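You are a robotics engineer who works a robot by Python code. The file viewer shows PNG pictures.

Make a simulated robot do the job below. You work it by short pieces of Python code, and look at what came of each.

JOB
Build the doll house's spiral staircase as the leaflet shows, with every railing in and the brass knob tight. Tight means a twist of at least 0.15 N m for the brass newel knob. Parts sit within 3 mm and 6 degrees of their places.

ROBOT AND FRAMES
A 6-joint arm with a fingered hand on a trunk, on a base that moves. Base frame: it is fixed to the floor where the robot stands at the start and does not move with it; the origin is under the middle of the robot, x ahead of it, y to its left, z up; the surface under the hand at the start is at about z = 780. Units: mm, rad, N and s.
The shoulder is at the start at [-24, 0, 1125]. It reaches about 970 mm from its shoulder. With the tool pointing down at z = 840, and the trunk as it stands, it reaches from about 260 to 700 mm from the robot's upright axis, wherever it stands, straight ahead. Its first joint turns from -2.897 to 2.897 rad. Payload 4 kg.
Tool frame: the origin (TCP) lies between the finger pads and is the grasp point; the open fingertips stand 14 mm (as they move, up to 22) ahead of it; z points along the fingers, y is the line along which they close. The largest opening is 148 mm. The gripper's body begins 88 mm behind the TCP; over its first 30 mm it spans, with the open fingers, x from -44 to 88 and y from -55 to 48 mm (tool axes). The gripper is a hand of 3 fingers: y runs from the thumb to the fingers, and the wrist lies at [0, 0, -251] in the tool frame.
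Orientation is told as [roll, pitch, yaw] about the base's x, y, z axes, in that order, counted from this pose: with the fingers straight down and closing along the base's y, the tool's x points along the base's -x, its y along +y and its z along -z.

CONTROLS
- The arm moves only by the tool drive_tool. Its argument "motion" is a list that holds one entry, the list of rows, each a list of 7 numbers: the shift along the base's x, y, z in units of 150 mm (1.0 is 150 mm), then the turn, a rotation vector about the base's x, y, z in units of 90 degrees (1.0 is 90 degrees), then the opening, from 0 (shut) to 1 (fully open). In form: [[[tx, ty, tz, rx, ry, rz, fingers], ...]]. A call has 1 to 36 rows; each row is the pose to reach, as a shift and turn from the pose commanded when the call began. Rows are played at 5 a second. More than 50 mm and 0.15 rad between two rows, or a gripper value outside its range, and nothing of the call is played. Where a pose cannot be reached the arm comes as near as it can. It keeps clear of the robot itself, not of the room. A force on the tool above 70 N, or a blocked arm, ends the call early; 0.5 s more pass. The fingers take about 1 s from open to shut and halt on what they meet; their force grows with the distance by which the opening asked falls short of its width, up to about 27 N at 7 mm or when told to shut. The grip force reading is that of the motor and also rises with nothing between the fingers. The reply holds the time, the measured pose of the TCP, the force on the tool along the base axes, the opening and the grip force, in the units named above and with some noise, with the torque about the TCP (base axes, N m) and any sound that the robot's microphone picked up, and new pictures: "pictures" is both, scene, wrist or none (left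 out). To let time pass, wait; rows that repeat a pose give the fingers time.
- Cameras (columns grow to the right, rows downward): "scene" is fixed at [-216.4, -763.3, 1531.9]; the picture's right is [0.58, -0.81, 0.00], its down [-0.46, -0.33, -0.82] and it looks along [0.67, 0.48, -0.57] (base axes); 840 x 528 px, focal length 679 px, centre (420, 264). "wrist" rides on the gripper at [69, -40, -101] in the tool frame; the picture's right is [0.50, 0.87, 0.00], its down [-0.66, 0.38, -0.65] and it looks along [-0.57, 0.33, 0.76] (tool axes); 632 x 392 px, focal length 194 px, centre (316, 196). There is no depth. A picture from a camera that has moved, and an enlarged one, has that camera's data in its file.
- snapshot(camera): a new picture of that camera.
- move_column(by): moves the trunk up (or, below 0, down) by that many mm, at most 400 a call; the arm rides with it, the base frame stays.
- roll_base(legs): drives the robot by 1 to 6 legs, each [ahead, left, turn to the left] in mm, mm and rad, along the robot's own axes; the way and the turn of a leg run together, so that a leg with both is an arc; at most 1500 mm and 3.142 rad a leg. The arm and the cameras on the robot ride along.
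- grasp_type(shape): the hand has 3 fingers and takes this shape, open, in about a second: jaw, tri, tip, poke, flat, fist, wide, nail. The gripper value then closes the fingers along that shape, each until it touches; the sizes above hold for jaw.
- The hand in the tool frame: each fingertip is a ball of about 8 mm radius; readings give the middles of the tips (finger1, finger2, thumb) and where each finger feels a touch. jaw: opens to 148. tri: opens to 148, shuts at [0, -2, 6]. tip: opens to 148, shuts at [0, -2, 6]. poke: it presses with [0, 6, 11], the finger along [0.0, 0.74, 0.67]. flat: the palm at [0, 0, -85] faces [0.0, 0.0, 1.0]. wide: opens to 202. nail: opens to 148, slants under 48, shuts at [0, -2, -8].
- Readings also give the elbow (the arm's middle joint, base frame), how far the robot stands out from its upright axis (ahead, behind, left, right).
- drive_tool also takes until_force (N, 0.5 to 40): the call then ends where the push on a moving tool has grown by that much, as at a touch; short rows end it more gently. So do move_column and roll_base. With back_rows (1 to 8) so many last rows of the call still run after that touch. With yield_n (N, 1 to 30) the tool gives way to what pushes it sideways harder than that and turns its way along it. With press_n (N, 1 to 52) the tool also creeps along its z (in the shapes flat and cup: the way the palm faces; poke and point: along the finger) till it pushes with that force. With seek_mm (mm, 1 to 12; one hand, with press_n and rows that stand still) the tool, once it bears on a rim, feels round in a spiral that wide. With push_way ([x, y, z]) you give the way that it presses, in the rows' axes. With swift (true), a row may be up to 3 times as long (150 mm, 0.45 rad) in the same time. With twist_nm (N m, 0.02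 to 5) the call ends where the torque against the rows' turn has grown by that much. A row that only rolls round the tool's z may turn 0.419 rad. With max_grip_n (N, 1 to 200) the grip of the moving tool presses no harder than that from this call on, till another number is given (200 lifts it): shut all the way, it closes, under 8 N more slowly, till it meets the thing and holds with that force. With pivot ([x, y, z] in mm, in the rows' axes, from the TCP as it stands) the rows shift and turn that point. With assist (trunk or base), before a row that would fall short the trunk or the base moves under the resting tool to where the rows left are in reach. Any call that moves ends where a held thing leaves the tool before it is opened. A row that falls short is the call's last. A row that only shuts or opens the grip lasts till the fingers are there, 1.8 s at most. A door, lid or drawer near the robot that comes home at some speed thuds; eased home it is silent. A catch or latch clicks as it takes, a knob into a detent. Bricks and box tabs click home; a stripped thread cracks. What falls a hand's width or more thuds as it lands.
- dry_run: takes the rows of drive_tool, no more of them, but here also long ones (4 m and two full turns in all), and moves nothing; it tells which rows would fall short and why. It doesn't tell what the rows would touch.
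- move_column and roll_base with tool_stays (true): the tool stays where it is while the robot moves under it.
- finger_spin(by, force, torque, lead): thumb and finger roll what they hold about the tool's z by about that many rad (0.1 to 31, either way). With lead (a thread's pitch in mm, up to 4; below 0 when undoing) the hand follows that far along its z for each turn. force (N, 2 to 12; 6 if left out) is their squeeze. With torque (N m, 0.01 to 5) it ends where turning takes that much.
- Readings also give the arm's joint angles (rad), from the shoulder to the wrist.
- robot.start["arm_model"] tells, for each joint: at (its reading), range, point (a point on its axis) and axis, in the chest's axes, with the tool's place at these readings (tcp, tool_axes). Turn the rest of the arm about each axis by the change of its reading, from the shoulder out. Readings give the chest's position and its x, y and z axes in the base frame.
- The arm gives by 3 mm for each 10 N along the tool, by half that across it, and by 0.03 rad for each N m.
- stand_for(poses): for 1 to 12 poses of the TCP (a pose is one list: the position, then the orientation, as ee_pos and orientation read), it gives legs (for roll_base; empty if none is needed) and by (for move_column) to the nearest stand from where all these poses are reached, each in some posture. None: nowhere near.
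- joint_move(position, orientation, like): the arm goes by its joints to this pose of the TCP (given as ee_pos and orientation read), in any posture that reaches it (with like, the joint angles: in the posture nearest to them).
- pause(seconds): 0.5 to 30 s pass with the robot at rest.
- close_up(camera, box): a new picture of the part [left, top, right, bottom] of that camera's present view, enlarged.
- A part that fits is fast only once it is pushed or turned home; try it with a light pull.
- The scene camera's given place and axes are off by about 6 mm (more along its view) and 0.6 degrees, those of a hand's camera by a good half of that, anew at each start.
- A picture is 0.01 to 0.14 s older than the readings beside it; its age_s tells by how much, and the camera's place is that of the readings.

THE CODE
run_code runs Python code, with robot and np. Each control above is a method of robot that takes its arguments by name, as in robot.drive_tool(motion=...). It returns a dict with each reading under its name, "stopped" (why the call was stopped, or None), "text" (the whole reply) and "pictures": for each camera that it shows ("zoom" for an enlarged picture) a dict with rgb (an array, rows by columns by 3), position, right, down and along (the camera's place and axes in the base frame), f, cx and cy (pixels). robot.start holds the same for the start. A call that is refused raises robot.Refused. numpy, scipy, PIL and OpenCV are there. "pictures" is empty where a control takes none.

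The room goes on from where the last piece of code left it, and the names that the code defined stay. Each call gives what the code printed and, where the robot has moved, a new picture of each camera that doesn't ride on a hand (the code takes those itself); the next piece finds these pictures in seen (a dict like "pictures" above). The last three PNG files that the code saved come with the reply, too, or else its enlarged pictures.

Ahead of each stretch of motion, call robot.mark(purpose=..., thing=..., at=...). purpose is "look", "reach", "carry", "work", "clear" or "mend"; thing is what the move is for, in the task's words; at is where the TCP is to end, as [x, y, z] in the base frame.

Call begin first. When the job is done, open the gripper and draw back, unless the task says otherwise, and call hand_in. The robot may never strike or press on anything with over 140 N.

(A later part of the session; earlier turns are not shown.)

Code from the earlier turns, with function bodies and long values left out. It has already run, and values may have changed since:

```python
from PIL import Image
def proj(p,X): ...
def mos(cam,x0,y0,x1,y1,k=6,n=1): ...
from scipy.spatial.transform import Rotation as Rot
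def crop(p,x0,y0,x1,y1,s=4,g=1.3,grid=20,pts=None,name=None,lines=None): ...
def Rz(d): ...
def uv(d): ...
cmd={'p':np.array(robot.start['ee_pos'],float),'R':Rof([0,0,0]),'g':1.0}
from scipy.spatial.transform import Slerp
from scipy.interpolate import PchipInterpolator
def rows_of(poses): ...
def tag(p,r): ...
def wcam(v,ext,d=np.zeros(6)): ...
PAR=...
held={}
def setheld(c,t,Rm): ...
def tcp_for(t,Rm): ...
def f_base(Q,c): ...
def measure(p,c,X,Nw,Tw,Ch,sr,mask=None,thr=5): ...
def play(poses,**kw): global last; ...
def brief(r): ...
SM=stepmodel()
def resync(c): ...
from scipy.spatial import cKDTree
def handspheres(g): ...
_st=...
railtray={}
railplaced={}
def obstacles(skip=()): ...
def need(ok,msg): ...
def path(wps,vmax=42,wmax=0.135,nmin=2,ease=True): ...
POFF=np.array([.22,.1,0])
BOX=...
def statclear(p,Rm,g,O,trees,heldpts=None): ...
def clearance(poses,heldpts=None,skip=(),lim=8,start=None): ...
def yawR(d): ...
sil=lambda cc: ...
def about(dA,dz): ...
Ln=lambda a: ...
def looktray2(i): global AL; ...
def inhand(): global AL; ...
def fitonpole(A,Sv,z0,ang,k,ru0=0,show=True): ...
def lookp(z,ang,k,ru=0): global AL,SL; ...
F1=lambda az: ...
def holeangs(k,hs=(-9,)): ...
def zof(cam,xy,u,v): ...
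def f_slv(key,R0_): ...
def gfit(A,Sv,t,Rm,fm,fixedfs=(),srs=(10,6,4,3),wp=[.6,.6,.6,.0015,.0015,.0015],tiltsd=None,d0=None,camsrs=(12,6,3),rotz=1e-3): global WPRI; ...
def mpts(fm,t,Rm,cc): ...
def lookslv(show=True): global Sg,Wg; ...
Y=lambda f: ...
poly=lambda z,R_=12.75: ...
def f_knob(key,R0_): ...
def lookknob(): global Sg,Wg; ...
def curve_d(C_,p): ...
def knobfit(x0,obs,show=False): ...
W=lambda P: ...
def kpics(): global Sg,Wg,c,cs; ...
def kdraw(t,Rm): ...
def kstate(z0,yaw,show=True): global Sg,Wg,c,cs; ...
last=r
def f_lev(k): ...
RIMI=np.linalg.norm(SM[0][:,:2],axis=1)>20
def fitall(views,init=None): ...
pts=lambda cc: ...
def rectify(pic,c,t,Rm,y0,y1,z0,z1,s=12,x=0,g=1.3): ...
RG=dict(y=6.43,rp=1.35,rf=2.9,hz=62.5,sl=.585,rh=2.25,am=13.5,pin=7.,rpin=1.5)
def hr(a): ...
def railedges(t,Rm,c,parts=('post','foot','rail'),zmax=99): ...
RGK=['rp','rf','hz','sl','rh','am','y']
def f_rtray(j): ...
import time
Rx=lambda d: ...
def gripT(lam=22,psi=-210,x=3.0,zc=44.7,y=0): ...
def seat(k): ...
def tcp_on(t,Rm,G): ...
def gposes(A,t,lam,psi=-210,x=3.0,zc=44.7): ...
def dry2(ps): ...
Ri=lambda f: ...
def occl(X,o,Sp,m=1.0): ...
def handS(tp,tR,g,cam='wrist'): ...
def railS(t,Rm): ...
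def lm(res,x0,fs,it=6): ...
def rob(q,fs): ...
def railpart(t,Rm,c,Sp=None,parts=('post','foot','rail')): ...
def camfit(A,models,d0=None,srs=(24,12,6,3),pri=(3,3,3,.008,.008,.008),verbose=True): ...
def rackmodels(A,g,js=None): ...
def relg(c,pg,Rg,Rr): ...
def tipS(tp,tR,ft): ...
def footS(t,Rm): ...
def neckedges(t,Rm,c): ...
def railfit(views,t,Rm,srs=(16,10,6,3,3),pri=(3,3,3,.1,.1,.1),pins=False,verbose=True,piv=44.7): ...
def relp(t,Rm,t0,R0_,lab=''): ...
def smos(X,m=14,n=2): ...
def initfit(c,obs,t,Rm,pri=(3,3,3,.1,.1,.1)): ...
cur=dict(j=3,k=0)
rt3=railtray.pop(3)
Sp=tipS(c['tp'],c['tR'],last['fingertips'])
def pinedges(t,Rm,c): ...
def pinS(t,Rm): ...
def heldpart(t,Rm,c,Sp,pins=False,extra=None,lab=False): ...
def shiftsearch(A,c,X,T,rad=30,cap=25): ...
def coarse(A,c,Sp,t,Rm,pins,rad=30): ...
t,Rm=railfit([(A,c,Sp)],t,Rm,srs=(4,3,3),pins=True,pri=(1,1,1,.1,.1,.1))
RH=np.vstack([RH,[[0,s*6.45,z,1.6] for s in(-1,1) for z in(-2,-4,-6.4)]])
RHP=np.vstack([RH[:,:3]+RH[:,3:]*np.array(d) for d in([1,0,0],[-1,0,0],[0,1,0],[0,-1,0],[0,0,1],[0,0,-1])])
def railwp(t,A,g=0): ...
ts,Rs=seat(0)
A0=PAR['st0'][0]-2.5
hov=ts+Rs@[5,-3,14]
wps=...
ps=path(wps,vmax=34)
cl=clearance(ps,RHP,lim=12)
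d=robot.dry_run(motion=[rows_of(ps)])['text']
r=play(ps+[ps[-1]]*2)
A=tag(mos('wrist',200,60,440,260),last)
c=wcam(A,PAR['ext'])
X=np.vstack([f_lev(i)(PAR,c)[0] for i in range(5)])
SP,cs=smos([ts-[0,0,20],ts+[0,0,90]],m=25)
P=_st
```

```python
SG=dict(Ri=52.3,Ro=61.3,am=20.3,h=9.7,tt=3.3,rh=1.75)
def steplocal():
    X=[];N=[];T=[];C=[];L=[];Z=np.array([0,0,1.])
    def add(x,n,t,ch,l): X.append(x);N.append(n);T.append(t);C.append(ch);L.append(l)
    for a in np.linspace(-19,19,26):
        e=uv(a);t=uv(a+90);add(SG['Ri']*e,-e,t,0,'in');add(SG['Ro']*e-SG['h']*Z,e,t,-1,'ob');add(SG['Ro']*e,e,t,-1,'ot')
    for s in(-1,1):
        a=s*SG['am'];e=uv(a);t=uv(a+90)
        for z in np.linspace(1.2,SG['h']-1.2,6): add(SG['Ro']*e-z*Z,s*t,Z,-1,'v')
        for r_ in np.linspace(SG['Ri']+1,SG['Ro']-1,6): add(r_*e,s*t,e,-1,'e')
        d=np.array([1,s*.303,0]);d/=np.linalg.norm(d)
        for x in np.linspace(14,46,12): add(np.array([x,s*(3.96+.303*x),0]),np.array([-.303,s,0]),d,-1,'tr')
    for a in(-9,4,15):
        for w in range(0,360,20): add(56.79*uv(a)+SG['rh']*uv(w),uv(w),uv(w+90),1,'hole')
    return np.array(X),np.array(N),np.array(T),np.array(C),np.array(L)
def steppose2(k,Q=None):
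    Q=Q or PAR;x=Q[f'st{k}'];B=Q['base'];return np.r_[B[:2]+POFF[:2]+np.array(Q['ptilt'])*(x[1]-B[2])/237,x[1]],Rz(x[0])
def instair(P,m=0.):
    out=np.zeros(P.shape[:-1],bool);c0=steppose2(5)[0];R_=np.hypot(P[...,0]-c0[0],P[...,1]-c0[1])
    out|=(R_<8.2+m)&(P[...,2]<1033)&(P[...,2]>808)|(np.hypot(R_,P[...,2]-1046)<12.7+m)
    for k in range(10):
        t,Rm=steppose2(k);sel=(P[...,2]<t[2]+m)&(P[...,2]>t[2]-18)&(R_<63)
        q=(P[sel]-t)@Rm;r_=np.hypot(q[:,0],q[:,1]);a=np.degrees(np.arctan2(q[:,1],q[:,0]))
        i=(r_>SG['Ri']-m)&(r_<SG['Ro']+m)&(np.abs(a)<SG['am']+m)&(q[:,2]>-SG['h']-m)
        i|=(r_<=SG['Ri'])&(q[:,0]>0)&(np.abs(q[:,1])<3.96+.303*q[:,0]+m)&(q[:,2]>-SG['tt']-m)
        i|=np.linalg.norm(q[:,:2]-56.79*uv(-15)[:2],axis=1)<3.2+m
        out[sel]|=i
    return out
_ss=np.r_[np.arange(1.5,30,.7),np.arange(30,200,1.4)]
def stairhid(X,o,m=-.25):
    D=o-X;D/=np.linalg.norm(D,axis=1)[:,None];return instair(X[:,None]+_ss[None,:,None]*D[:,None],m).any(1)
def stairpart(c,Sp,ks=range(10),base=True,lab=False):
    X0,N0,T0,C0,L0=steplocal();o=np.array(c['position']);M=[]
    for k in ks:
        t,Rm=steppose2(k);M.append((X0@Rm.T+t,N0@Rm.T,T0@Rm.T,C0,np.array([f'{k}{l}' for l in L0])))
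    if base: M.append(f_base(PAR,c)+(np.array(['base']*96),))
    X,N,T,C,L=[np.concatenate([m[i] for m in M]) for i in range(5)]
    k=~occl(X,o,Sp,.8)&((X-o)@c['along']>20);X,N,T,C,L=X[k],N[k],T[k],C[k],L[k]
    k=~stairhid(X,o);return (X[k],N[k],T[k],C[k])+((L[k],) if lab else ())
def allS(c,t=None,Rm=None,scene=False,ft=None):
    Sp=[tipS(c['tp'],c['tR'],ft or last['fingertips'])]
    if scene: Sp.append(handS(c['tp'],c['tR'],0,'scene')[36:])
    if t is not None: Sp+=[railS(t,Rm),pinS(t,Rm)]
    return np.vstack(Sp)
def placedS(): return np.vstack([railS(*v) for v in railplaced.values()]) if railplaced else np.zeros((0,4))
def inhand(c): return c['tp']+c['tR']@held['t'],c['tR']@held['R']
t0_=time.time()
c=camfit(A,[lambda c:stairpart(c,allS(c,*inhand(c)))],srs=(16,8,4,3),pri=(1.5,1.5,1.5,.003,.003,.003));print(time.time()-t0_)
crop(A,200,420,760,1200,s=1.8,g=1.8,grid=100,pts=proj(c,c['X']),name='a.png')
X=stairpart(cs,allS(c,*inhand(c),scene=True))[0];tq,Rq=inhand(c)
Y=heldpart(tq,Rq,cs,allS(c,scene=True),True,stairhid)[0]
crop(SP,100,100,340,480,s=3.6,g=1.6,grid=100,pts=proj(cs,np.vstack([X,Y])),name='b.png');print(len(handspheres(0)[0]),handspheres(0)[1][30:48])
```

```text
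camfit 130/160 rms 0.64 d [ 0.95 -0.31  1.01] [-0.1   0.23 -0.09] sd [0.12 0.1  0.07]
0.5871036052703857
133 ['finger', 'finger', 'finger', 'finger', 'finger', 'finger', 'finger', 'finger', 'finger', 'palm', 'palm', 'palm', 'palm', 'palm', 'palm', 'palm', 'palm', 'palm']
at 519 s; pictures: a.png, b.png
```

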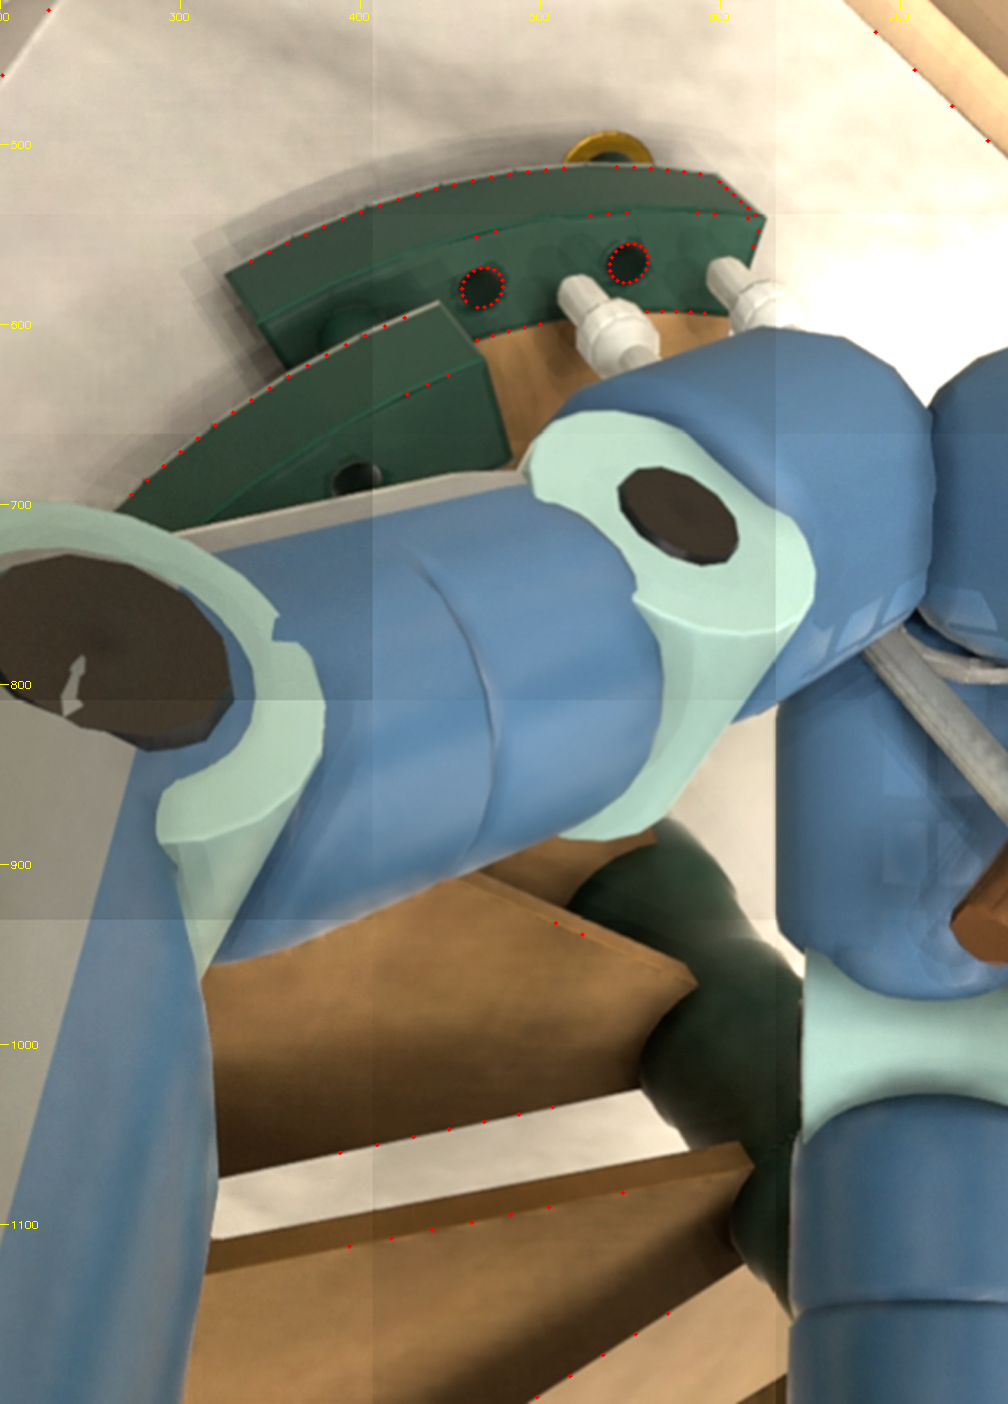

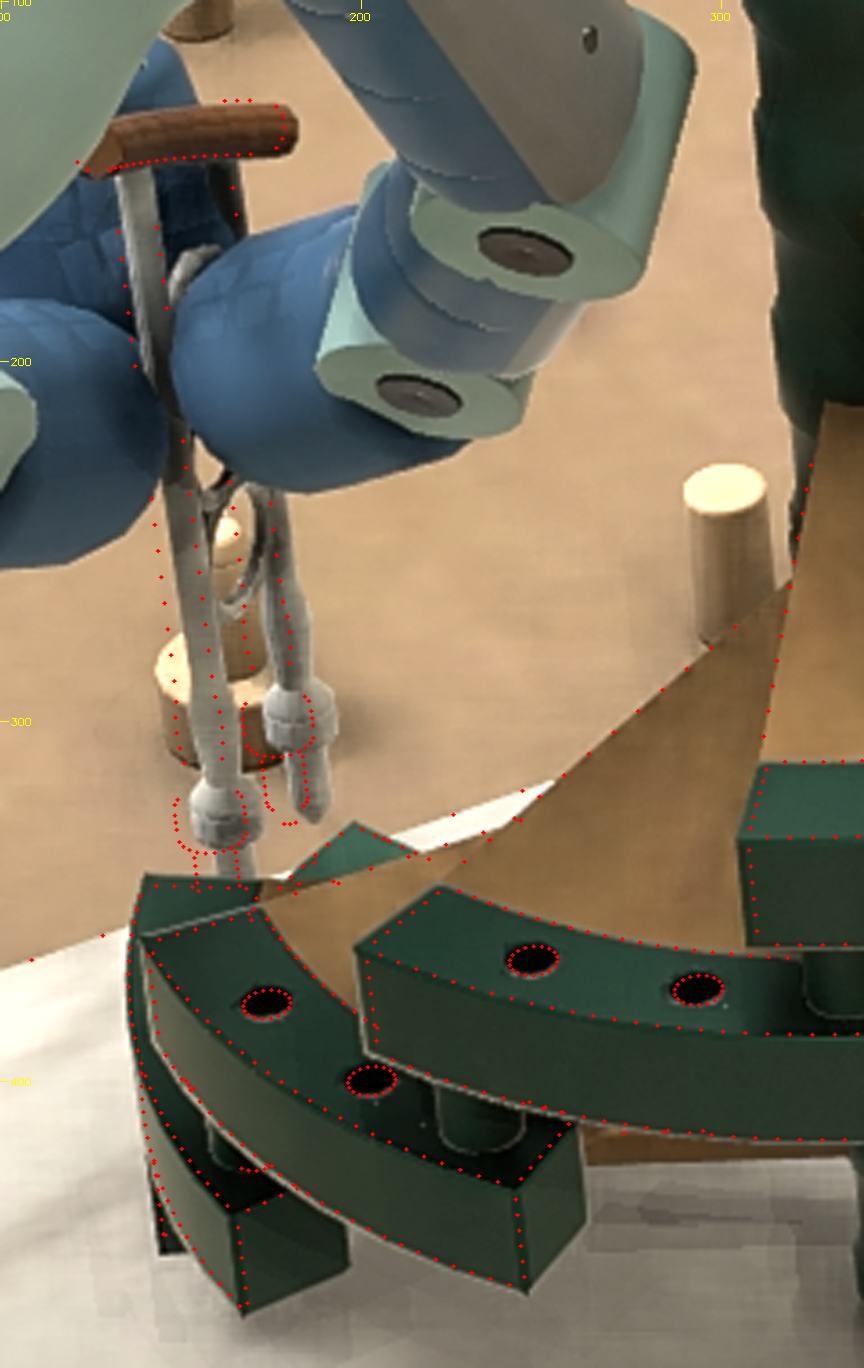

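```python
SG['am']=21.0;RG.update(rt=.55,pc=6.0)
def scenefit(SP,cs,Sp,srs=(4,3)):
    """small 2D shift of the scene camera so that the stair edges fit"""
    d=np.zeros(2);X,N,T,Ch=stairpart(cs,Sp,base=False)
    for sr in srs:
        c_=dict(cs,cx=cs['cx']+d[0],cy=cs['cy']+d[1]);E,Nn,ok=measure(SP,c_,X,N,T,Ch,sr)
        if ok.sum()<20: return cs
        f=lambda d:((proj(cs,X[ok])+d-E[ok])*Nn[ok]).sum(1);d=lm(lambda d:np.r_[rob(f(d),.8),d/2],d,1).x
    q=f(d);print('scene shift',d.round(2),(np.abs(q)<1.5).sum(),len(q));return dict(cs,cx=cs['cx']+d[0],cy=cs['cy']+d[1])
def errs(t,Rm,k):
    ts,Rs=seat(k);o=[(Rs.T@(t+Rm@[0,s*6.45,-RG['pin']]-ts)-[0,s*6.45,0]).round(2) for s in(-1,1)]
    print('pin tips vs holes a,b',o[0],o[1],'rot',np.degrees(Rot.from_matrix(Rs.T@Rm).as_rotvec()).round(2));return o
c=camfit(A,[lambda c:stairpart(c,allS(c,*inhand(c)))],d0=c['d'],srs=(4,3),pri=(1.5,1.5,1.5,.003,.003,.003))
cs2=scenefit(SP,cs,allS(c,*inhand(c),scene=True))
tq,Rq=inhand(c);Sp=allS(c)
t,Rm=coarse(A,c,Sp,tq,Rq,True,rad=20)
t1,R1=railfit([(A,c,Sp)],t,Rm,srs=(6,4,3,3),pins=True,pri=(1,1,1,.1,.1,.1));relp(t1,R1,tq,Rq,'slip (wrist only)');errs(t1,R1,0)
t,Rm=railfit([(A,c,Sp),(SP,cs2,allS(c,scene=True),stairhid)],t1,R1,srs=(8,6,4,3,3),pins=True,pri=(1,1,1,.1,.1,.1));relp(t,Rm,tq,Rq,'slip');errs(t,Rm,0)
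crop(A,430,520,900,980,s=2.4,g=1.5,grid=100,pts=proj(c,railfit.pts[0]),name='a.png')
crop(SP,100,110,260,370,s=5,g=1.4,grid=100,pts=proj(cs2,railfit.pts[1]),name='b.png');
```

```text
camfit 142/165 rms 0.70 d [ 0.98 -0.29  1.  ] [-0.12  0.21 -0.12] sd [0.12 0.1  0.07]
scene shift [-1.09 -0.01] 326 377
coarse [8. 5.] [ 1. -3.]
railfit ['74/90 0.72'] sd [0.31 0.21 0.35] [0.09 0.17 0.37]
slip (wrist only) offset [-0.53 -0.74  0.27] rot [-0.78  0.66 -2.23]
pin tips vs holes a,b [ 2.12 -4.75  7.04] [ 2.61 -4.76  6.81] rot [-1.01  0.61 -2.2 ]
railfit ['61/85 0.77', '124/148 0.71'] sd [0.04 0.04 0.05] [0.06 0.07 0.28]
slip offset [-1.21 -1.35 -0.64] rot [-0.73  0.42 -1.82]
pin tips vs holes a,b [ 1.52 -5.37  6.13] [ 1.92 -5.37  5.91] rot [-0.96  0.37 -1.8 ]
at 519 s; pictures: a.png, b.png
```

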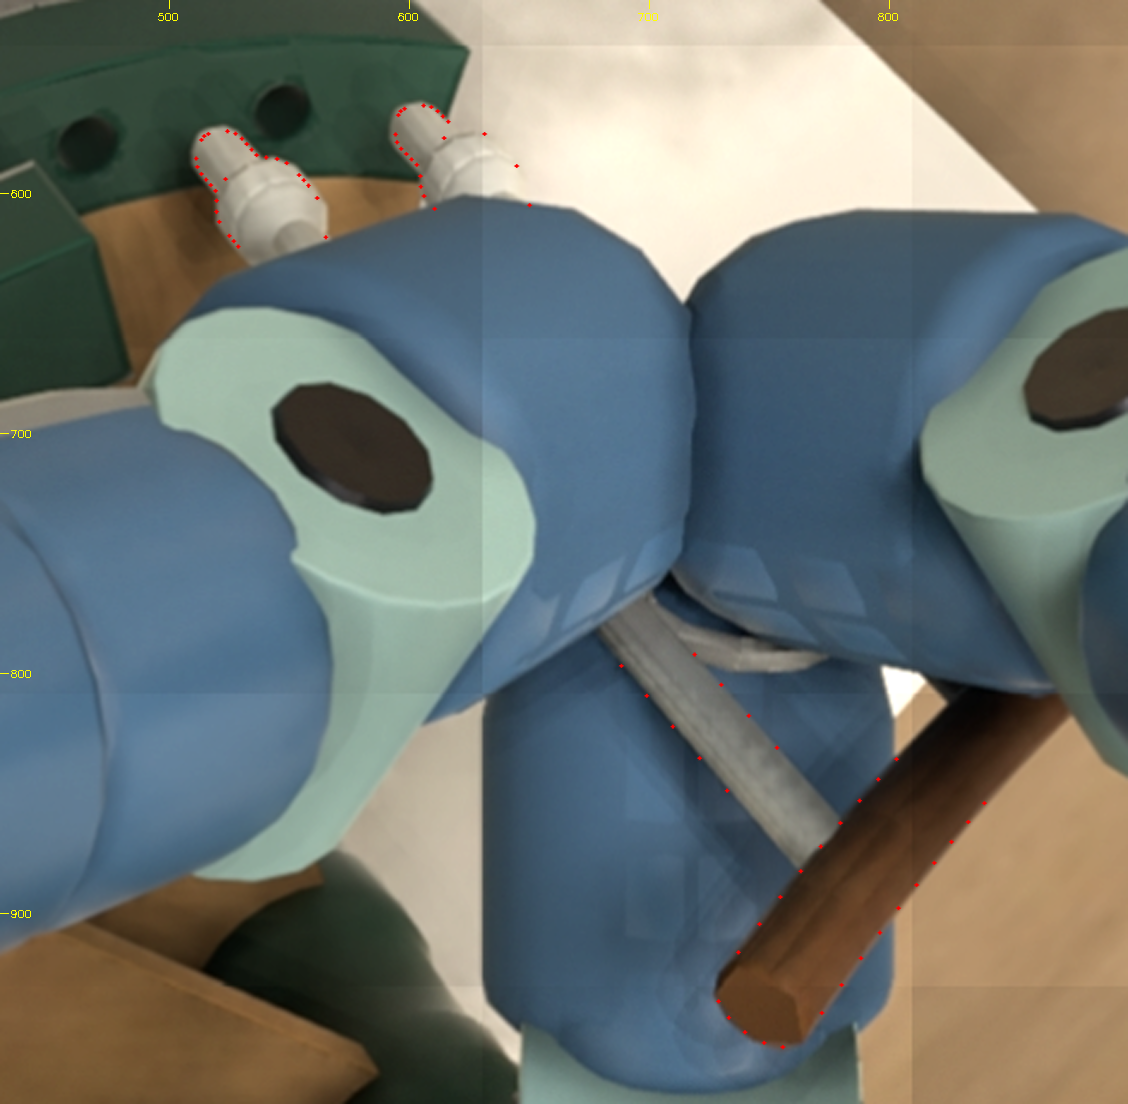

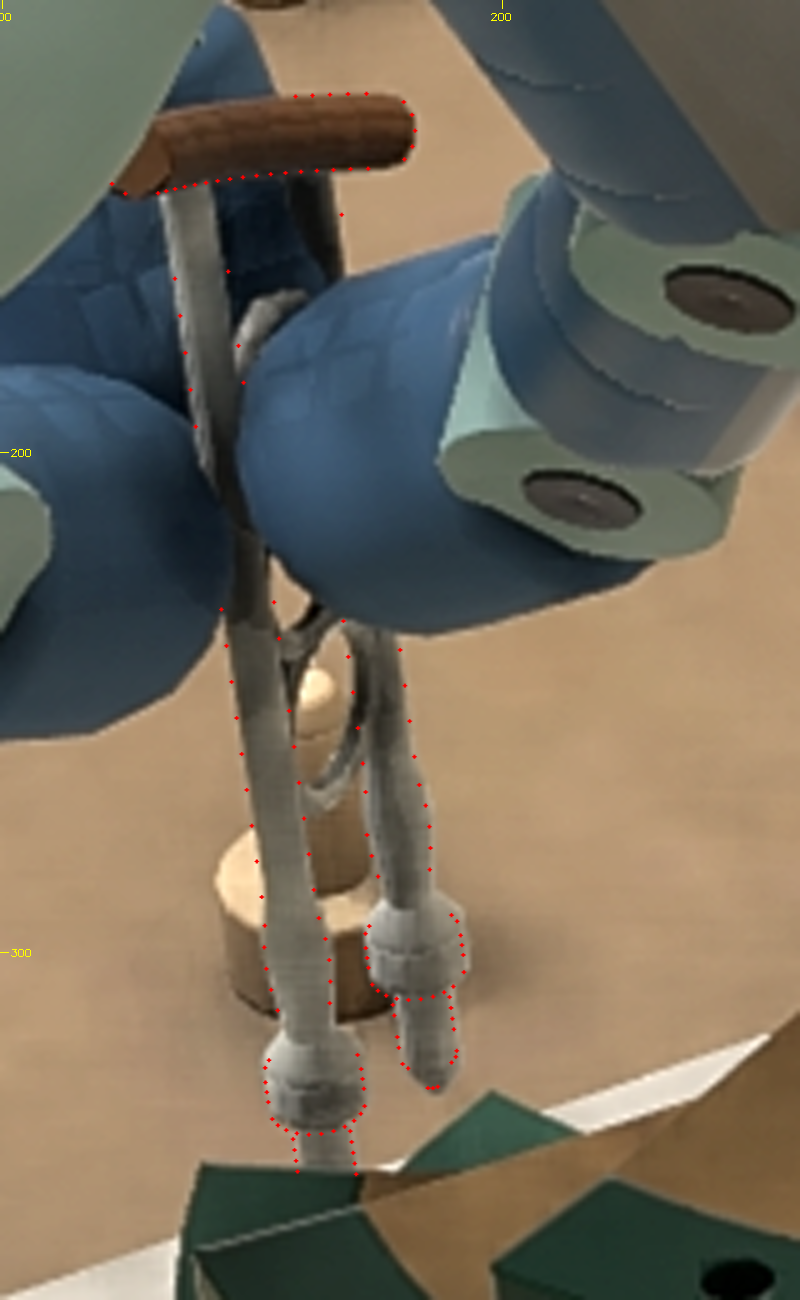

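```python
RG.update(y=6.43,rp=1.35,pin=8.4,pc=6.2,rt=.55);PAR['rg']=np.array([RG[k] for k in RGK])
t1,R1=railfit([(A,c,Sp)],t1,R1,srs=(4,3,3),pins=True,pri=(1,1,1,.1,.1,.1));errs(t1,R1,0)
t,Rm=railfit([(A,c,Sp),(SP,cs2,allS(c,scene=True),stairhid)],t,Rm,srs=(4,3,3),pins=True,pri=(1,1,1,.1,.1,.1));errs(t,Rm,0)
resync(c);setheld(c,t,Rm)
def lookrail(k,pins=True,show=True,d0=None,crs=True,scene=True):
    global A,c,SP,cs2,t,Rm
    ts,Rs=seat(k)
    A=tag(mos('wrist',215,85,400,245),last);PS=placedS()
    mods=[lambda c:stairpart(c,np.vstack([allS(c,*inhand(c)),PS]))]
    c=camfit(A,mods,d0=d0,srs=(16,8,4,3),pri=(1.5,1.5,1.5,.003,.003,.003))
    tq,Rq=inhand(c);Sp=allS(c);t,Rm=coarse(A,c,Sp,tq,Rq,pins,rad=16) if crs else (tq,Rq)
    ex=lambda X,o:stairhid(X,o)|(occl(X,o,PS,.3) if len(PS) else False)|((X[:,2]<ts[2])&(np.hypot(*(X[:,:2]-ts[:2]).T)<10))
    t1,R1=railfit([(A,c,Sp,ex)],t,Rm,srs=(6,4,3,3),pins=pins,pri=(.7,.7,.7,.1,.1,.1));print('wrist only:',end=' ');errs(t1,R1,k);t,Rm=t1,R1;pw=railfit.pts[0];psn=np.zeros((0,3))
    SP,cs=smos([ts-[0,0,20],ts+[0,0,90]],m=25);SS=np.vstack([allS(c,scene=True),PS])
    cs2=scenefit(SP,cs,np.vstack([allS(c,t,Rm,scene=True),PS]))
    if scene and len(heldpart(t,Rm,cs2,SS,pins,ex)[0])>25:
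        t,Rm=railfit([(A,c,Sp,ex),(SP,cs2,SS,ex)],t1,R1,srs=(8,6,4,3,3),pins=pins,pri=(1,1,1,.1,.1,.1));pw,psn=railfit.pts;print('both:',end=' ')
    o=errs(t,Rm,k);relp(t,Rm,tq,Rq,'slip')
    if show:
        H=[ts+Rs@[0,s*6.43,0] for s in(-1,1)];u=proj(c,ts).astype(int);us=proj(cs2,t+Rm@[0,0,30]).astype(int)
        i1=crop(A,u[0]-110,u[1]-70,u[0]+130,u[1]+110,s=4,g=1.6,grid=0,pts=proj(c,pw),lines=[proj(c,[h,h+[0,0,6]]) for h in H])
        i2=crop(SP,max(0,us[0]-70),max(0,us[1]-140),us[0]+70,us[1]+160,s=2.4,g=1.5,grid=0,pts=proj(cs2,psn) if len(psn) else None,lines=[proj(cs2,[h,h+[0,0,6]]) for h in H])
        hh=max(i1.shape[0],i2.shape[0]);Image.fromarray(np.hstack([np.pad(i,((0,hh-i.shape[0]),(0,0),(0,0))) for i in(i1,i2)])).save('a.png')
    return o
tgt=tcp_for(ts+[0,0,RG['pin']+1.6],Rs)
ps=path([(tgt[0]+[0,0,1.2],tgt[1],0),(tgt[0],tgt[1],0)],vmax=3.5);cl=clearance(ps,RHP,lim=6);print(len(ps),cl)
need(all(v[0]>.8 for v in cl.values()),'clearance')
r=play(ps+[ps[-1]]);print(brief(r),r['fingertips'],r.get('touch'))
o=lookrail(0,d0=c['d'])
```

```text
railfit ['77/86 0.70'] sd [0.3  0.22 0.34] [0.1  0.16 0.37]
pin tips vs holes a,b [ 2.08 -4.81  6.83] [ 2.52 -4.82  6.57] rot [-1.14  0.82 -1.96]
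railfit ['70/89 0.77', '123/147 0.68'] sd [0.04 0.04 0.05] [0.05 0.06 0.27]
pin tips vs holes a,b [ 1.48 -5.35  5.73] [ 1.92 -5.36  5.52] rot [-0.95  0.38 -1.99]
4 {('step7', 'finger'): (3.7, 2), ('step8', 'finger'): (5.1, 0), ('step1', 'held'): (4.3, 3), ('step2', 'held'): (5.9, 2), ('step6', 'finger'): (5.6, 3)}
t=519.9 ee_pos=[401.1, -77.8, 884.7] force=[-0.4, -0.3, 0.6] torque=[-0.02, -0.03, 0.03] grip_width=3.0 gripper_force=4.4 [[5.5, 2.6, 6.9], [-9.4, 4.6, 5.5], [0.6, -8.4, 5.1]] [None, [-4.7, 3.1, 4.3], None]
camfit 117/150 rms 0.59 d [ 0.5  -0.09  0.46] [-0.08  0.11 -0.14] sd [0.11 0.11 0.08]
coarse [0. 0.] [0. 0.]
railfit ['83/94 0.72'] sd [0.27 0.21 0.31] [0.09 0.15 0.34]
wrist only: pin tips vs holes a,b [0.04 0.46 1.82] [0.15 0.46 1.77] rot [-0.22  0.44 -0.49]
scene shift [-1.13 -0.05] 320 367
railfit ['83/97 0.81', '93/107 0.66'] sd [0.04 0.04 0.05] [0.05 0.06 0.26]
both: pin tips vs holes a,b [-0.19  0.21  1.34] [-0.12  0.21  1.31] rot [-0.16  0.29 -0.32]
slip offset [ 0.02 -0.03  0.03] rot [-0.06  0.04 -0.11]
at 520 s; pictures: scene, a.png
```

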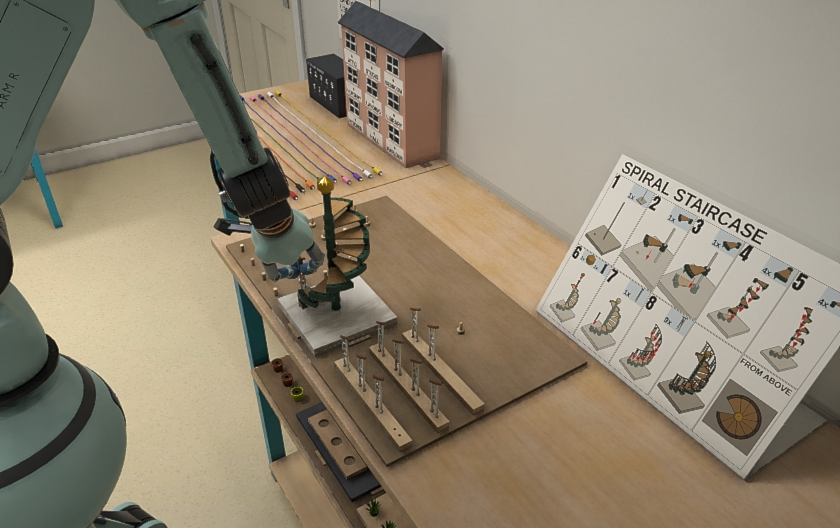

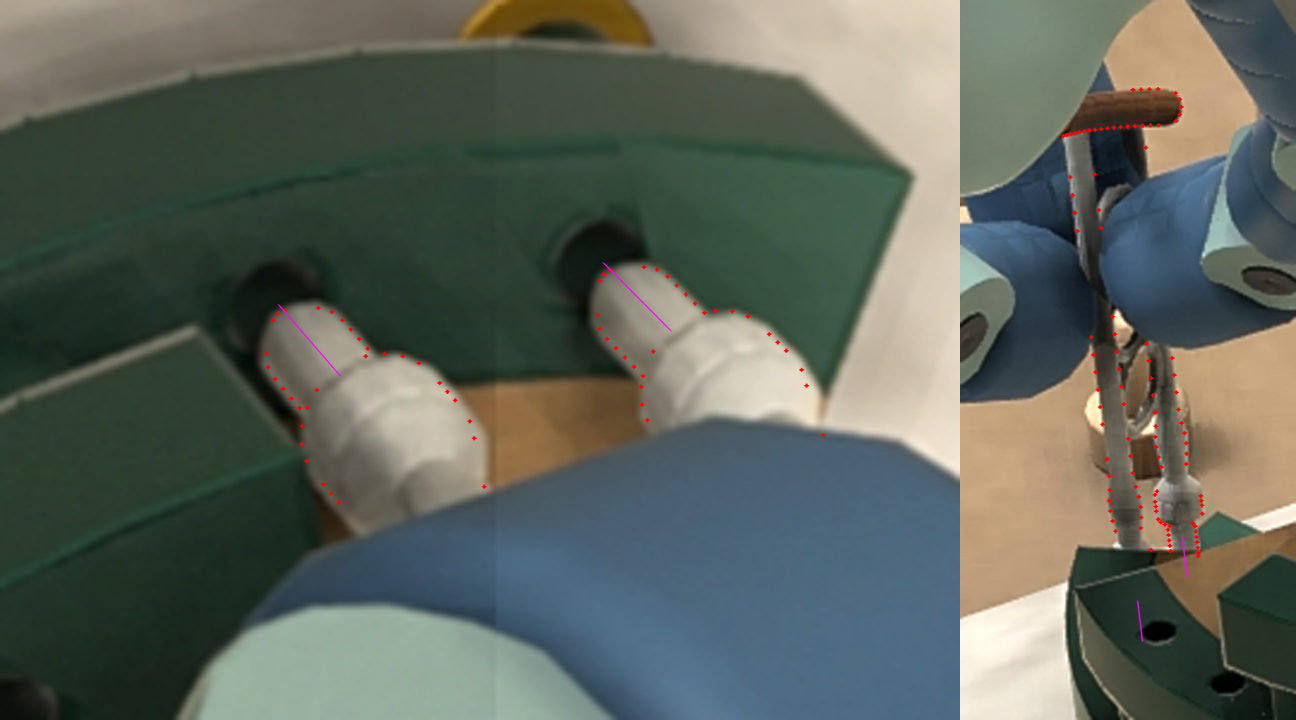

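```python
resync(c);setheld(c,t,Rm)
robot.mark(purpose='work',thing='first railing',at=[float(x) for x in tcp_for(ts,Rs)[0]])
hs=[8.6,7.6,6.5,5.3,4,2.7,1.4,.4,0,0]
ps=[tcp_for(ts+[0,0,h],Rs)+(0,) for h in hs]
r=play(ps,until_force=3);print(brief(r),r['fingertips'],r.get('touch'));print(r['text'][-300:])
o=lookrail(0,pins=False,d0=c['d']);relp(t,Rm,ts,Rs,'vs seat')
```

```text
t=522.1 ee_pos=[400.6, -78.0, 875.5] force=[-0.6, -1.3, 0.7] torque=[0.0, -0.01, 0.03] grip_width=2.5 gripper_force=3.5 [[4.3, 2.4, 5.3], [-9.1, 4.9, 5.1], [-0.3, -6.3, 5.1]] [None, [-5.1, 3.1, 4.5], None]
]
joints allow a turn about the tool's z of: [5.061, -0.873]
trunk travel left (down, up): [-275.0, 42.0]
robot x, y, heading: [-1.5, 1.8, -0.0]
stands out: [423.0, 278.0, 355.0, 260.0]
chest position: [-53.5, -0.7, 1129.4]
chest axes: [[0.9912, 0.0, -0.1322], [0.0, 1.0, 0.0], [0.1322, 0.0, 0.9912]]
camfit 84/96 rms 0.58 d [ 0.1   0.8  -0.58] [-0.15  0.09  0.02] sd [0.08 0.1  0.11]
coarse [ 6. 11.] [-2. -2.]
railfit ['53/55 0.60'] sd [0.29 0.22 0.36] [0.09 0.19 0.58]
wrist only: pin tips vs holes a,b [-0.57 -0.13 -8.15] [-0.42 -0.13 -8.45] rot [-1.31  1.82 -0.66]
scene shift [-0.73  0.55] 305 367
railfit ['41/45 0.56', '55/61 0.63'] sd [0.05 0.05 0.08] [0.08 0.1  0.35]
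both: pin tips vs holes a,b [-0.64 -0.26 -8.44] [-0.46 -0.26 -8.73] rot [-1.26  1.61 -0.81]
slip offset [-1.57 -0.93  0.36] rot [-1.16  1.76 -0.98]
vs seat offset [-0.31 -0.08 -0.19] rot [-1.26  1.61 -0.81]
at 522 s; pictures: scene, a.png
```

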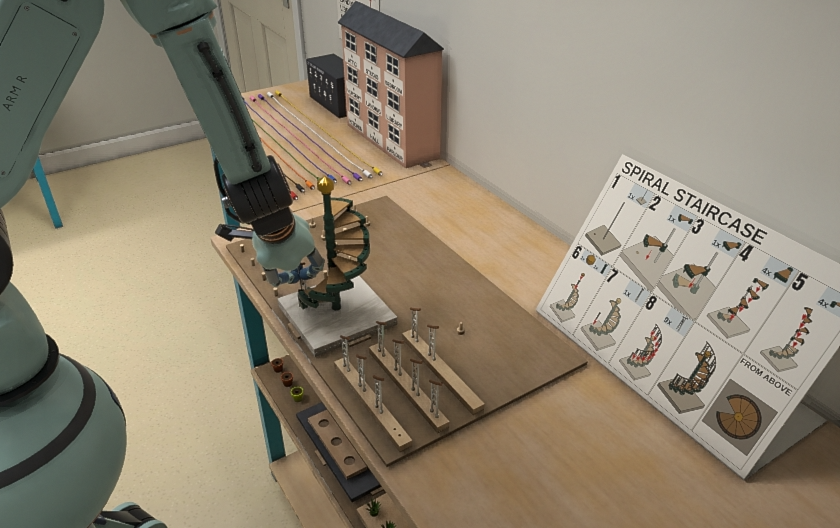

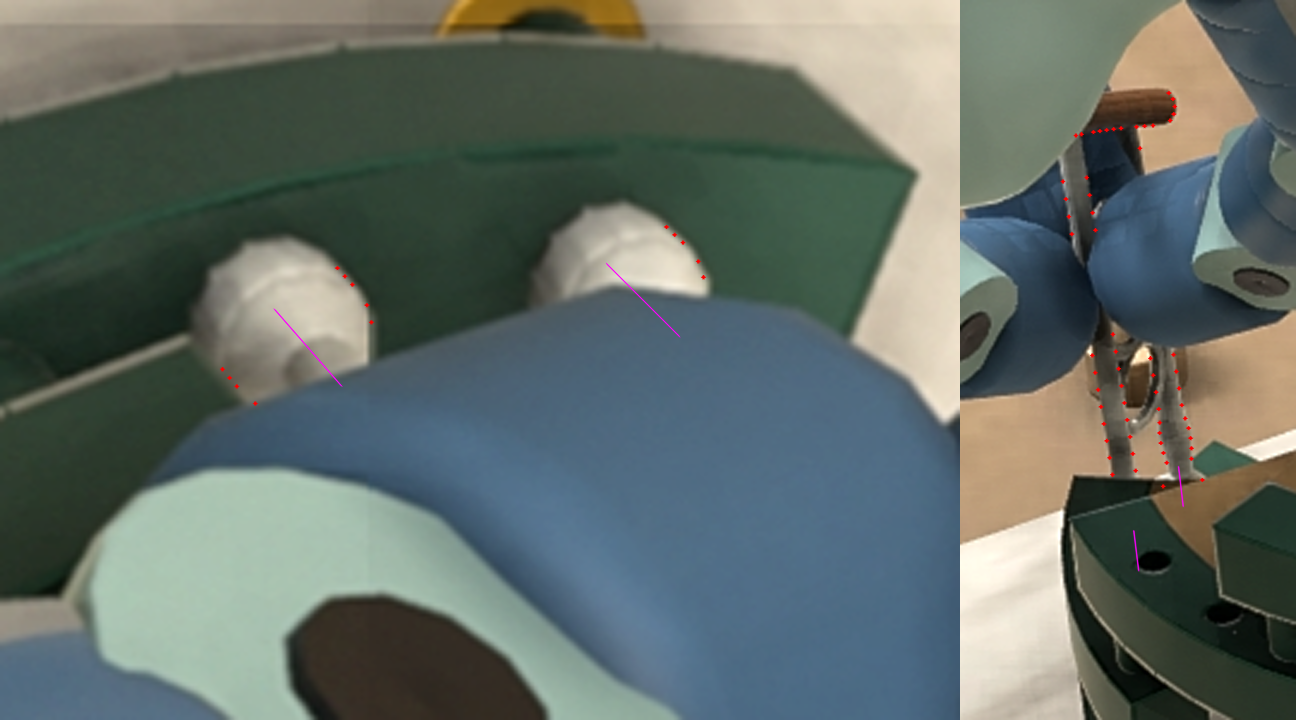

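```python
resync(c)
O=obstacles();tr={n:cKDTree(v[0]) for n,v in O.items()}
print({k:round(v,1) for k,v in statclear(cmd['p'],cmd['R'],20/148,O,tr).items() if v<8})
robot.mark(purpose='clear',thing='first railing',at=[float(x) for x in cmd['p']+Rs@[10,25,55]])
p0=cmd['p'].copy();R0_=cmd['R'].copy()
r=play([(p0,R0_,g/148) for g in (7,13,20,20)]);print(brief(r),r['fingertips'],r.get('touch'))
def lookplaced(k,d0=None,show=True):
    global A,c,SP,cs2,t,Rm
    ts,Rs=seat(k);A=tag(mos('wrist',215,85,400,245),last);PS=np.vstack([np.zeros((0,4))]+[railS(*v) for i,v in railplaced.items() if i!=k])
    c=camfit(A,[lambda c:stairpart(c,np.vstack([allS(c,ts,Rs),PS]))],d0=d0,srs=(16,8,4,3),pri=(1.5,1.5,1.5,.003,.003,.003))
    Sp=allS(c);ex=lambda X,o:stairhid(X,o)|(occl(X,o,PS,.3) if len(PS) else False)
    SP,cs=smos([ts-[0,0,20],ts+[0,0,90]],m=25);SS=np.vstack([allS(c,scene=True),PS]);cs2=scenefit(SP,cs,np.vstack([allS(c,ts,Rs,scene=True),PS]))
    t,Rm=coarse(A,c,Sp,ts,Rs,False,rad=12)
    t,Rm=railfit([(A,c,Sp,ex),(SP,cs2,SS,ex)],t,Rm,srs=(8,6,4,3,3),pri=(1,1,1,.1,.1,.1),piv=0);relp(t,Rm,ts,Rs,'vs seat')
    u=proj(c,ts).astype(int);us=proj(cs2,t+Rm@[0,0,30]).astype(int)
    i1=crop(A,u[0]-110,u[1]-70,u[0]+400,u[1]+440,s=1.6,g=1.6,grid=0,pts=proj(c,railfit.pts[0]))
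    i2=crop(SP,max(0,us[0]-70),max(0,us[1]-140),us[0]+70,us[1]+160,s=2.7,g=1.5,grid=0,pts=proj(cs2,railfit.pts[1]) if len(railfit.pts)>1 else None)
    hh=max(i1.shape[0],i2.shape[0]);Image.fromarray(np.hstack([np.pad(i,((0,hh-i.shape[0]),(0,0),(0,0))) for i in(i1,i2)])).save('a.png')
lookplaced(0,d0=c['d']);print('tips in railing frame',((np.array(last['fingertips'])@c['tR'].T+c['tp']-t)@Rm).round(1))
```

```text
{('pole', 'finger'): 7.3, ('step5', 'finger'): 4.8, ('step6', 'finger'): 2.0, ('step7', 'finger'): 2.0}
t=523.9 ee_pos=[400.6, -78.0, 875.5] force=[0.5, 0.1, 1.1] mean force=[-0.18, 0.17, -0.08] torque=[0.02, -0.03, 0.01] grip_width=21.1 gripper_force=0.0 [[16.1, 8.9, 5.4], [-15.4, 8.9, 5.4], [0.0, -18.2, 6.3]] None
camfit 124/147 rms 0.70 d [ 0.1   0.61 -0.65] [-0.03  0.05  0.11] sd [0.06 0.09 0.07]
scene shift [-0.78 -0.05] 318 374
coarse [-1.  2.] [-5.  1.]
railfit ['98/106 0.57', '68/83 0.70'] sd [0.07 0.06 0.05] [0.08 0.08 0.18]
vs seat offset [-0.43 -0.12 -0.5 ] rot [-0.29 -0.05 -1.01]
tips in railing frame [[ 17.3  -8.4  51.9]
 [-11.6   1.3  43.9]
 [ 13.2  18.7  36.3]]
at 524 s; pictures: scene, a.png
```

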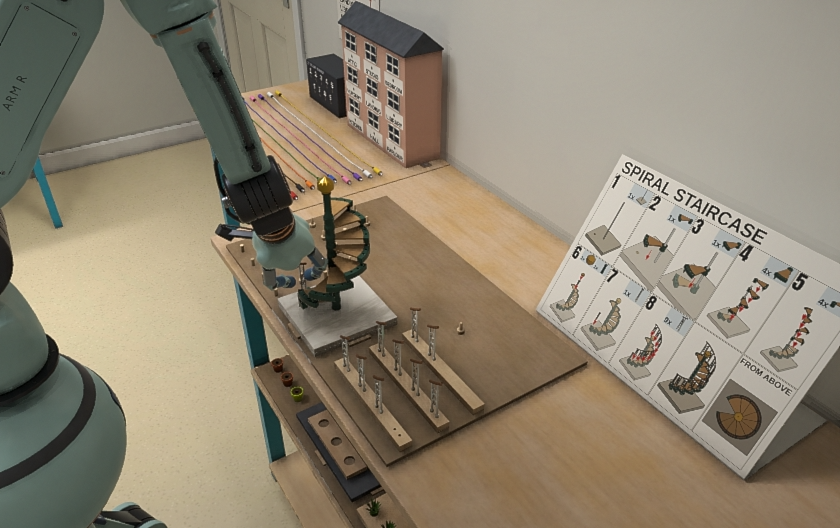

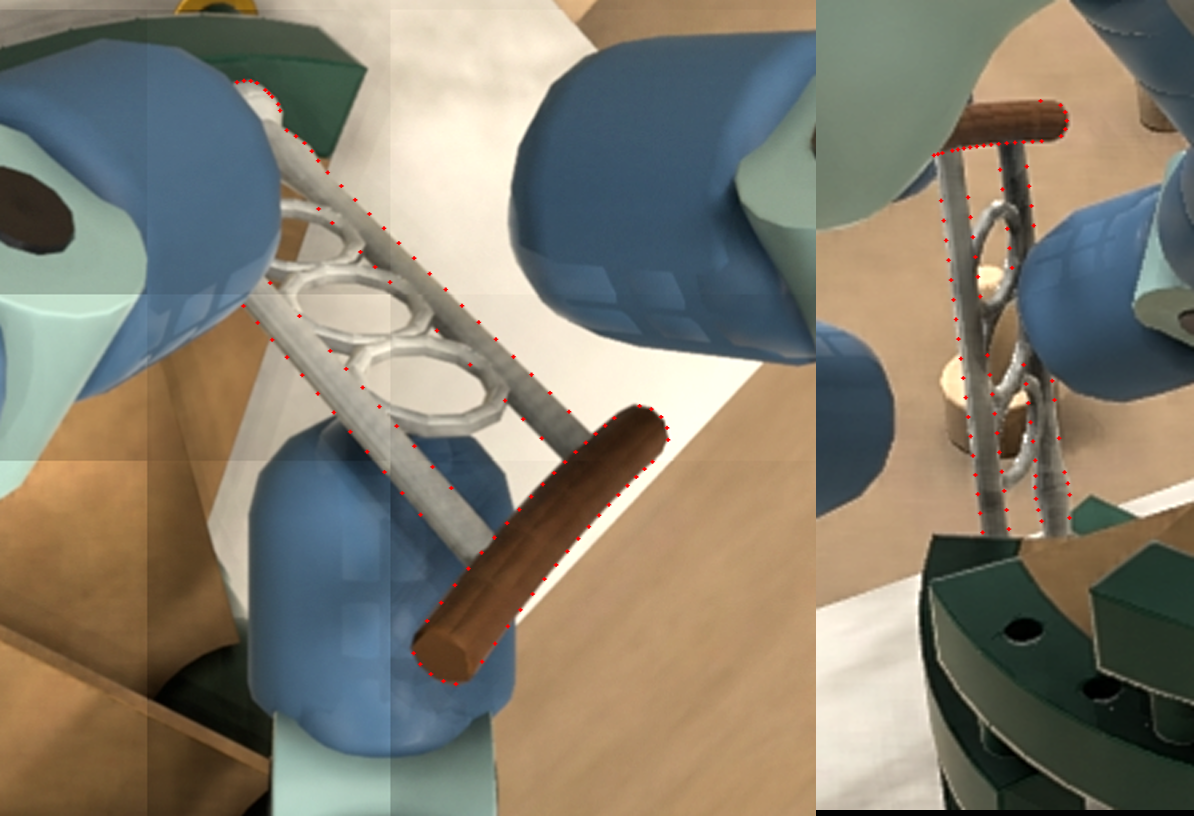

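```python
railplaced[0]=seat(0)
GR=held['R'].T;Gp=-GR@held['t'];print('tips centre',(Gp+GR@[0,0,6]).round(2),'axis',(-GR[:,2]).round(3),'rel to nominal',np.degrees(Rot.from_matrix(GR@gripT(26)[1].T).as_rotvec()).round(2))
def grip2(lam=26,yaw=4,x=4.0,y=1.2,zc=44.2):
    GR=Rz(yaw)@Rx(-lam)@yawR(-210);return np.array([x,y,zc])-GR@[0,0,6.],GR
def toward_rack(k,j,G,mid,gopen=28):
    """from the released railing k to the grip pose on rack railing j"""
    Rs=seat(k)[1];p0=cmd['p'].copy();R0_=cmd['R'].copy();Rr=railtray[j][1];pg,Rg=tcp_on(*railtray[j],G)
    A0=PAR[f'st{k}'][0]-2.5-(360 if k>=6 else 0);dA=158.3-A0
    base=lambda f:Slerp([0,1],Rot.from_matrix([R0_,Rz(-dA)@Rg]))(min(1,f)).as_matrix()
    Ri=lambda f:Rz(dA*f)@base(f)
    wps=[(p0+Rs@[-1.5,5,10],R0_,23/148),(p0+Rs@[-2,17,33],R0_,25/148),(p0+Rs@[0,30,60],Ri(0.01),gopen/148)]
    wps+=[(np.array(p,float),Ri(f),gopen/148) for p,f in mid]+[(pg+Rr@[0,12,72],Ri(.99),gopen/148),(pg+Rr@[0,6,32],Rg,gopen/148),(pg,Rg,gopen/148)]
    return wps,pg,Rg,Rr
G=grip2();j=2
wps,pg,Rg,Rr=toward_rack(0,j,G,[([345,-115,965],.25),([305,-250,965],.75)])
ps=path(wps,vmax=38);cl=clearance(ps,lim=8);print(len(ps),cl);print(np.round([q[0] for q in ps],0))
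print(robot.dry_run(motion=[rows_of(ps)])['text'].split('fingertips')[0])
```

```text
tips centre [ 4.66  2.66 43.85] axis [-0.077  0.466  0.882] rel to nominal [-2.06 -1.25  7.22]
15 {('step6', 'finger'): (4.9, 0), ('step7', 'finger'): (4.9, 0), ('rail1', 'tip'): (3.6, 0), ('rtray2', 'tip'): (6.4, 13)}
[[ 394.  -82.  890.]
 [ 380.  -86.  919.]
 [ 364.  -92.  947.]
 [ 346. -114.  965.]
 [ 333. -141.  965.]
 [ 323. -175.  965.]
 [ 314. -212.  965.]
 [ 306. -248.  965.]
 [ 297. -286.  960.]
 [ 288. -325.  946.]
 [ 284. -345.  927.]
 [ 285. -341.  894.]
 [ 287. -337.  869.]
 [ 288. -335.  857.]
 [ 288. -334.  853.]]
every row is in reach
at 524 s; pictures: scene
```

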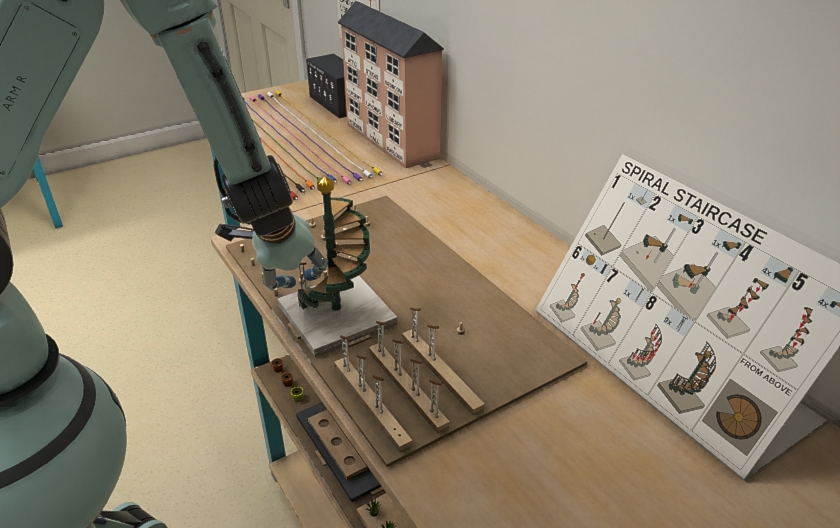

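```python
def path2(wps,vs,wmax=.13):
    """like path, with a speed (mm a row) for each leg"""
    W=[(cmd['p'],cmd['R'],cmd['g'])]+[(np.array(p,float),R_,g) for p,R_,g in wps];c_=[0]
    for i in range(1,len(W)):
        da=Rot.from_matrix(W[i][1]@W[i-1][1].T).magnitude();c_.append(c_[-1]+max(np.linalg.norm(W[i][0]-W[i-1][0])/vs[i-1],da/wmax,1e-2))
    c_=np.array(c_);Pp=PchipInterpolator(c_,np.array([w[0] for w in W]));Sl=Slerp(c_,Rot.from_matrix([w[1] for w in W]))
    n=int(np.ceil(c_[-1]+1.5))
    while True:
        w=np.ones(n);w[0]=.6;w[-2]=.65;w[-1]=.25;s=np.minimum(np.cumsum(w)/w.sum()*c_[-1],c_[-1])
        out=[(np.array(Pp(x)),Sl(x).as_matrix(),float(np.interp(x,c_,[q[2] for q in W]))) for x in s];al=[W[0]]+out
        if all(np.linalg.norm(al[i+1][0]-al[i][0])<49 and Rot.from_matrix(al[i+1][1]@al[i][1].T).magnitude()<0.147 for i in range(n)): return out
        n+=1
def checked(ps,hp=None,m=3,lim=8,skip=()):
    cl=clearance(ps,hp,lim=lim,skip=skip);print(len(ps),'rows',cl);need(all(v[0]>m for v in cl.values()),'clearance')
    if len(ps)<=36: d=robot.dry_run(motion=[rows_of(ps)])['text']
    else: d=robot.dry_run(motion=[rows_of(ps[::-1][::2][::-1])])['text']
    need('every row' in d,d[:400])
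def lookrack(j,g,d0=None,srs=(24,12,6,3),own=True):
    global A,c
    A=tag(mos('wrist',215,85,440,260),last);js=[i for i in railtray if own or i!=j]
    c=camfit(A,[(lambda c,i=i:heldpart(*railtray[i],c,allS(c))) for i in js]+[lambda c:rackedges(c)],d0=d0,srs=srs)
    crop(A,0,0,1350,1050,s=.9,g=1.3,grid=0,pts=proj(c,c['X']),name='a.png')
def rackedges(c):
    # empty holes in the racks
    X=[];N=[];T=[]
    for i in range(10):
        if i in railtray or i==cur.get('inrack'): continue
        t_=np.r_[PAR[f'rt{i}'][:2],803.5]
        for s in(-1,1):
            for w in range(0,360,20): X.append(t_+s*6.43*uv(248.3)+2.05*uv(w));N.append(uv(w));T.append(uv(w+90))
    X,N,T=np.array(X),np.array(N),np.array(T);k=~occl(X,np.array(c['position']),allS(c),1);return X[k],N[k],T[k],np.full(k.sum(),-1)
ps=path2(wps,[10,18,28,40,40,40,26,16]);checked(ps)
robot.mark(purpose='reach',thing='second railing',at=[float(x) for x in pg])
r=play(ps+[ps[-1]]*2);print(brief(r))
lookrack(2,28/148,d0=[.3,1.5,1.2,0,0,0]);relg(c,pg,Rg,Rr)
```

```text
17 rows {('step5', 'finger'): (6.2, 0), ('step6', 'finger'): (3.5, 0), ('step7', 'finger'): (3.5, 0), ('rail1', 'tip'): (3.6, 0), ('rtray2', 'tip'): (6.3, 15)}
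t=527.8 ee_pos=[288.3, -334.2, 853.4] force=[0.2, 0.8, -0.3] mean force=[-0.63, -0.18, 0.14] torque=[-0.01, -0.01, 0.0] grip_width=28.1 gripper_force=0.0
camfit 632/742 rms 0.66 d [0.03 0.64 0.36] [-0.05  0.   -0.06] sd [0.03 0.02 0.03]
rel. to grip pose [ 0.04 -0.45  0.66] [ 0.37 -0.19 -0.23]
at 528 s; pictures: scene, a.png
```

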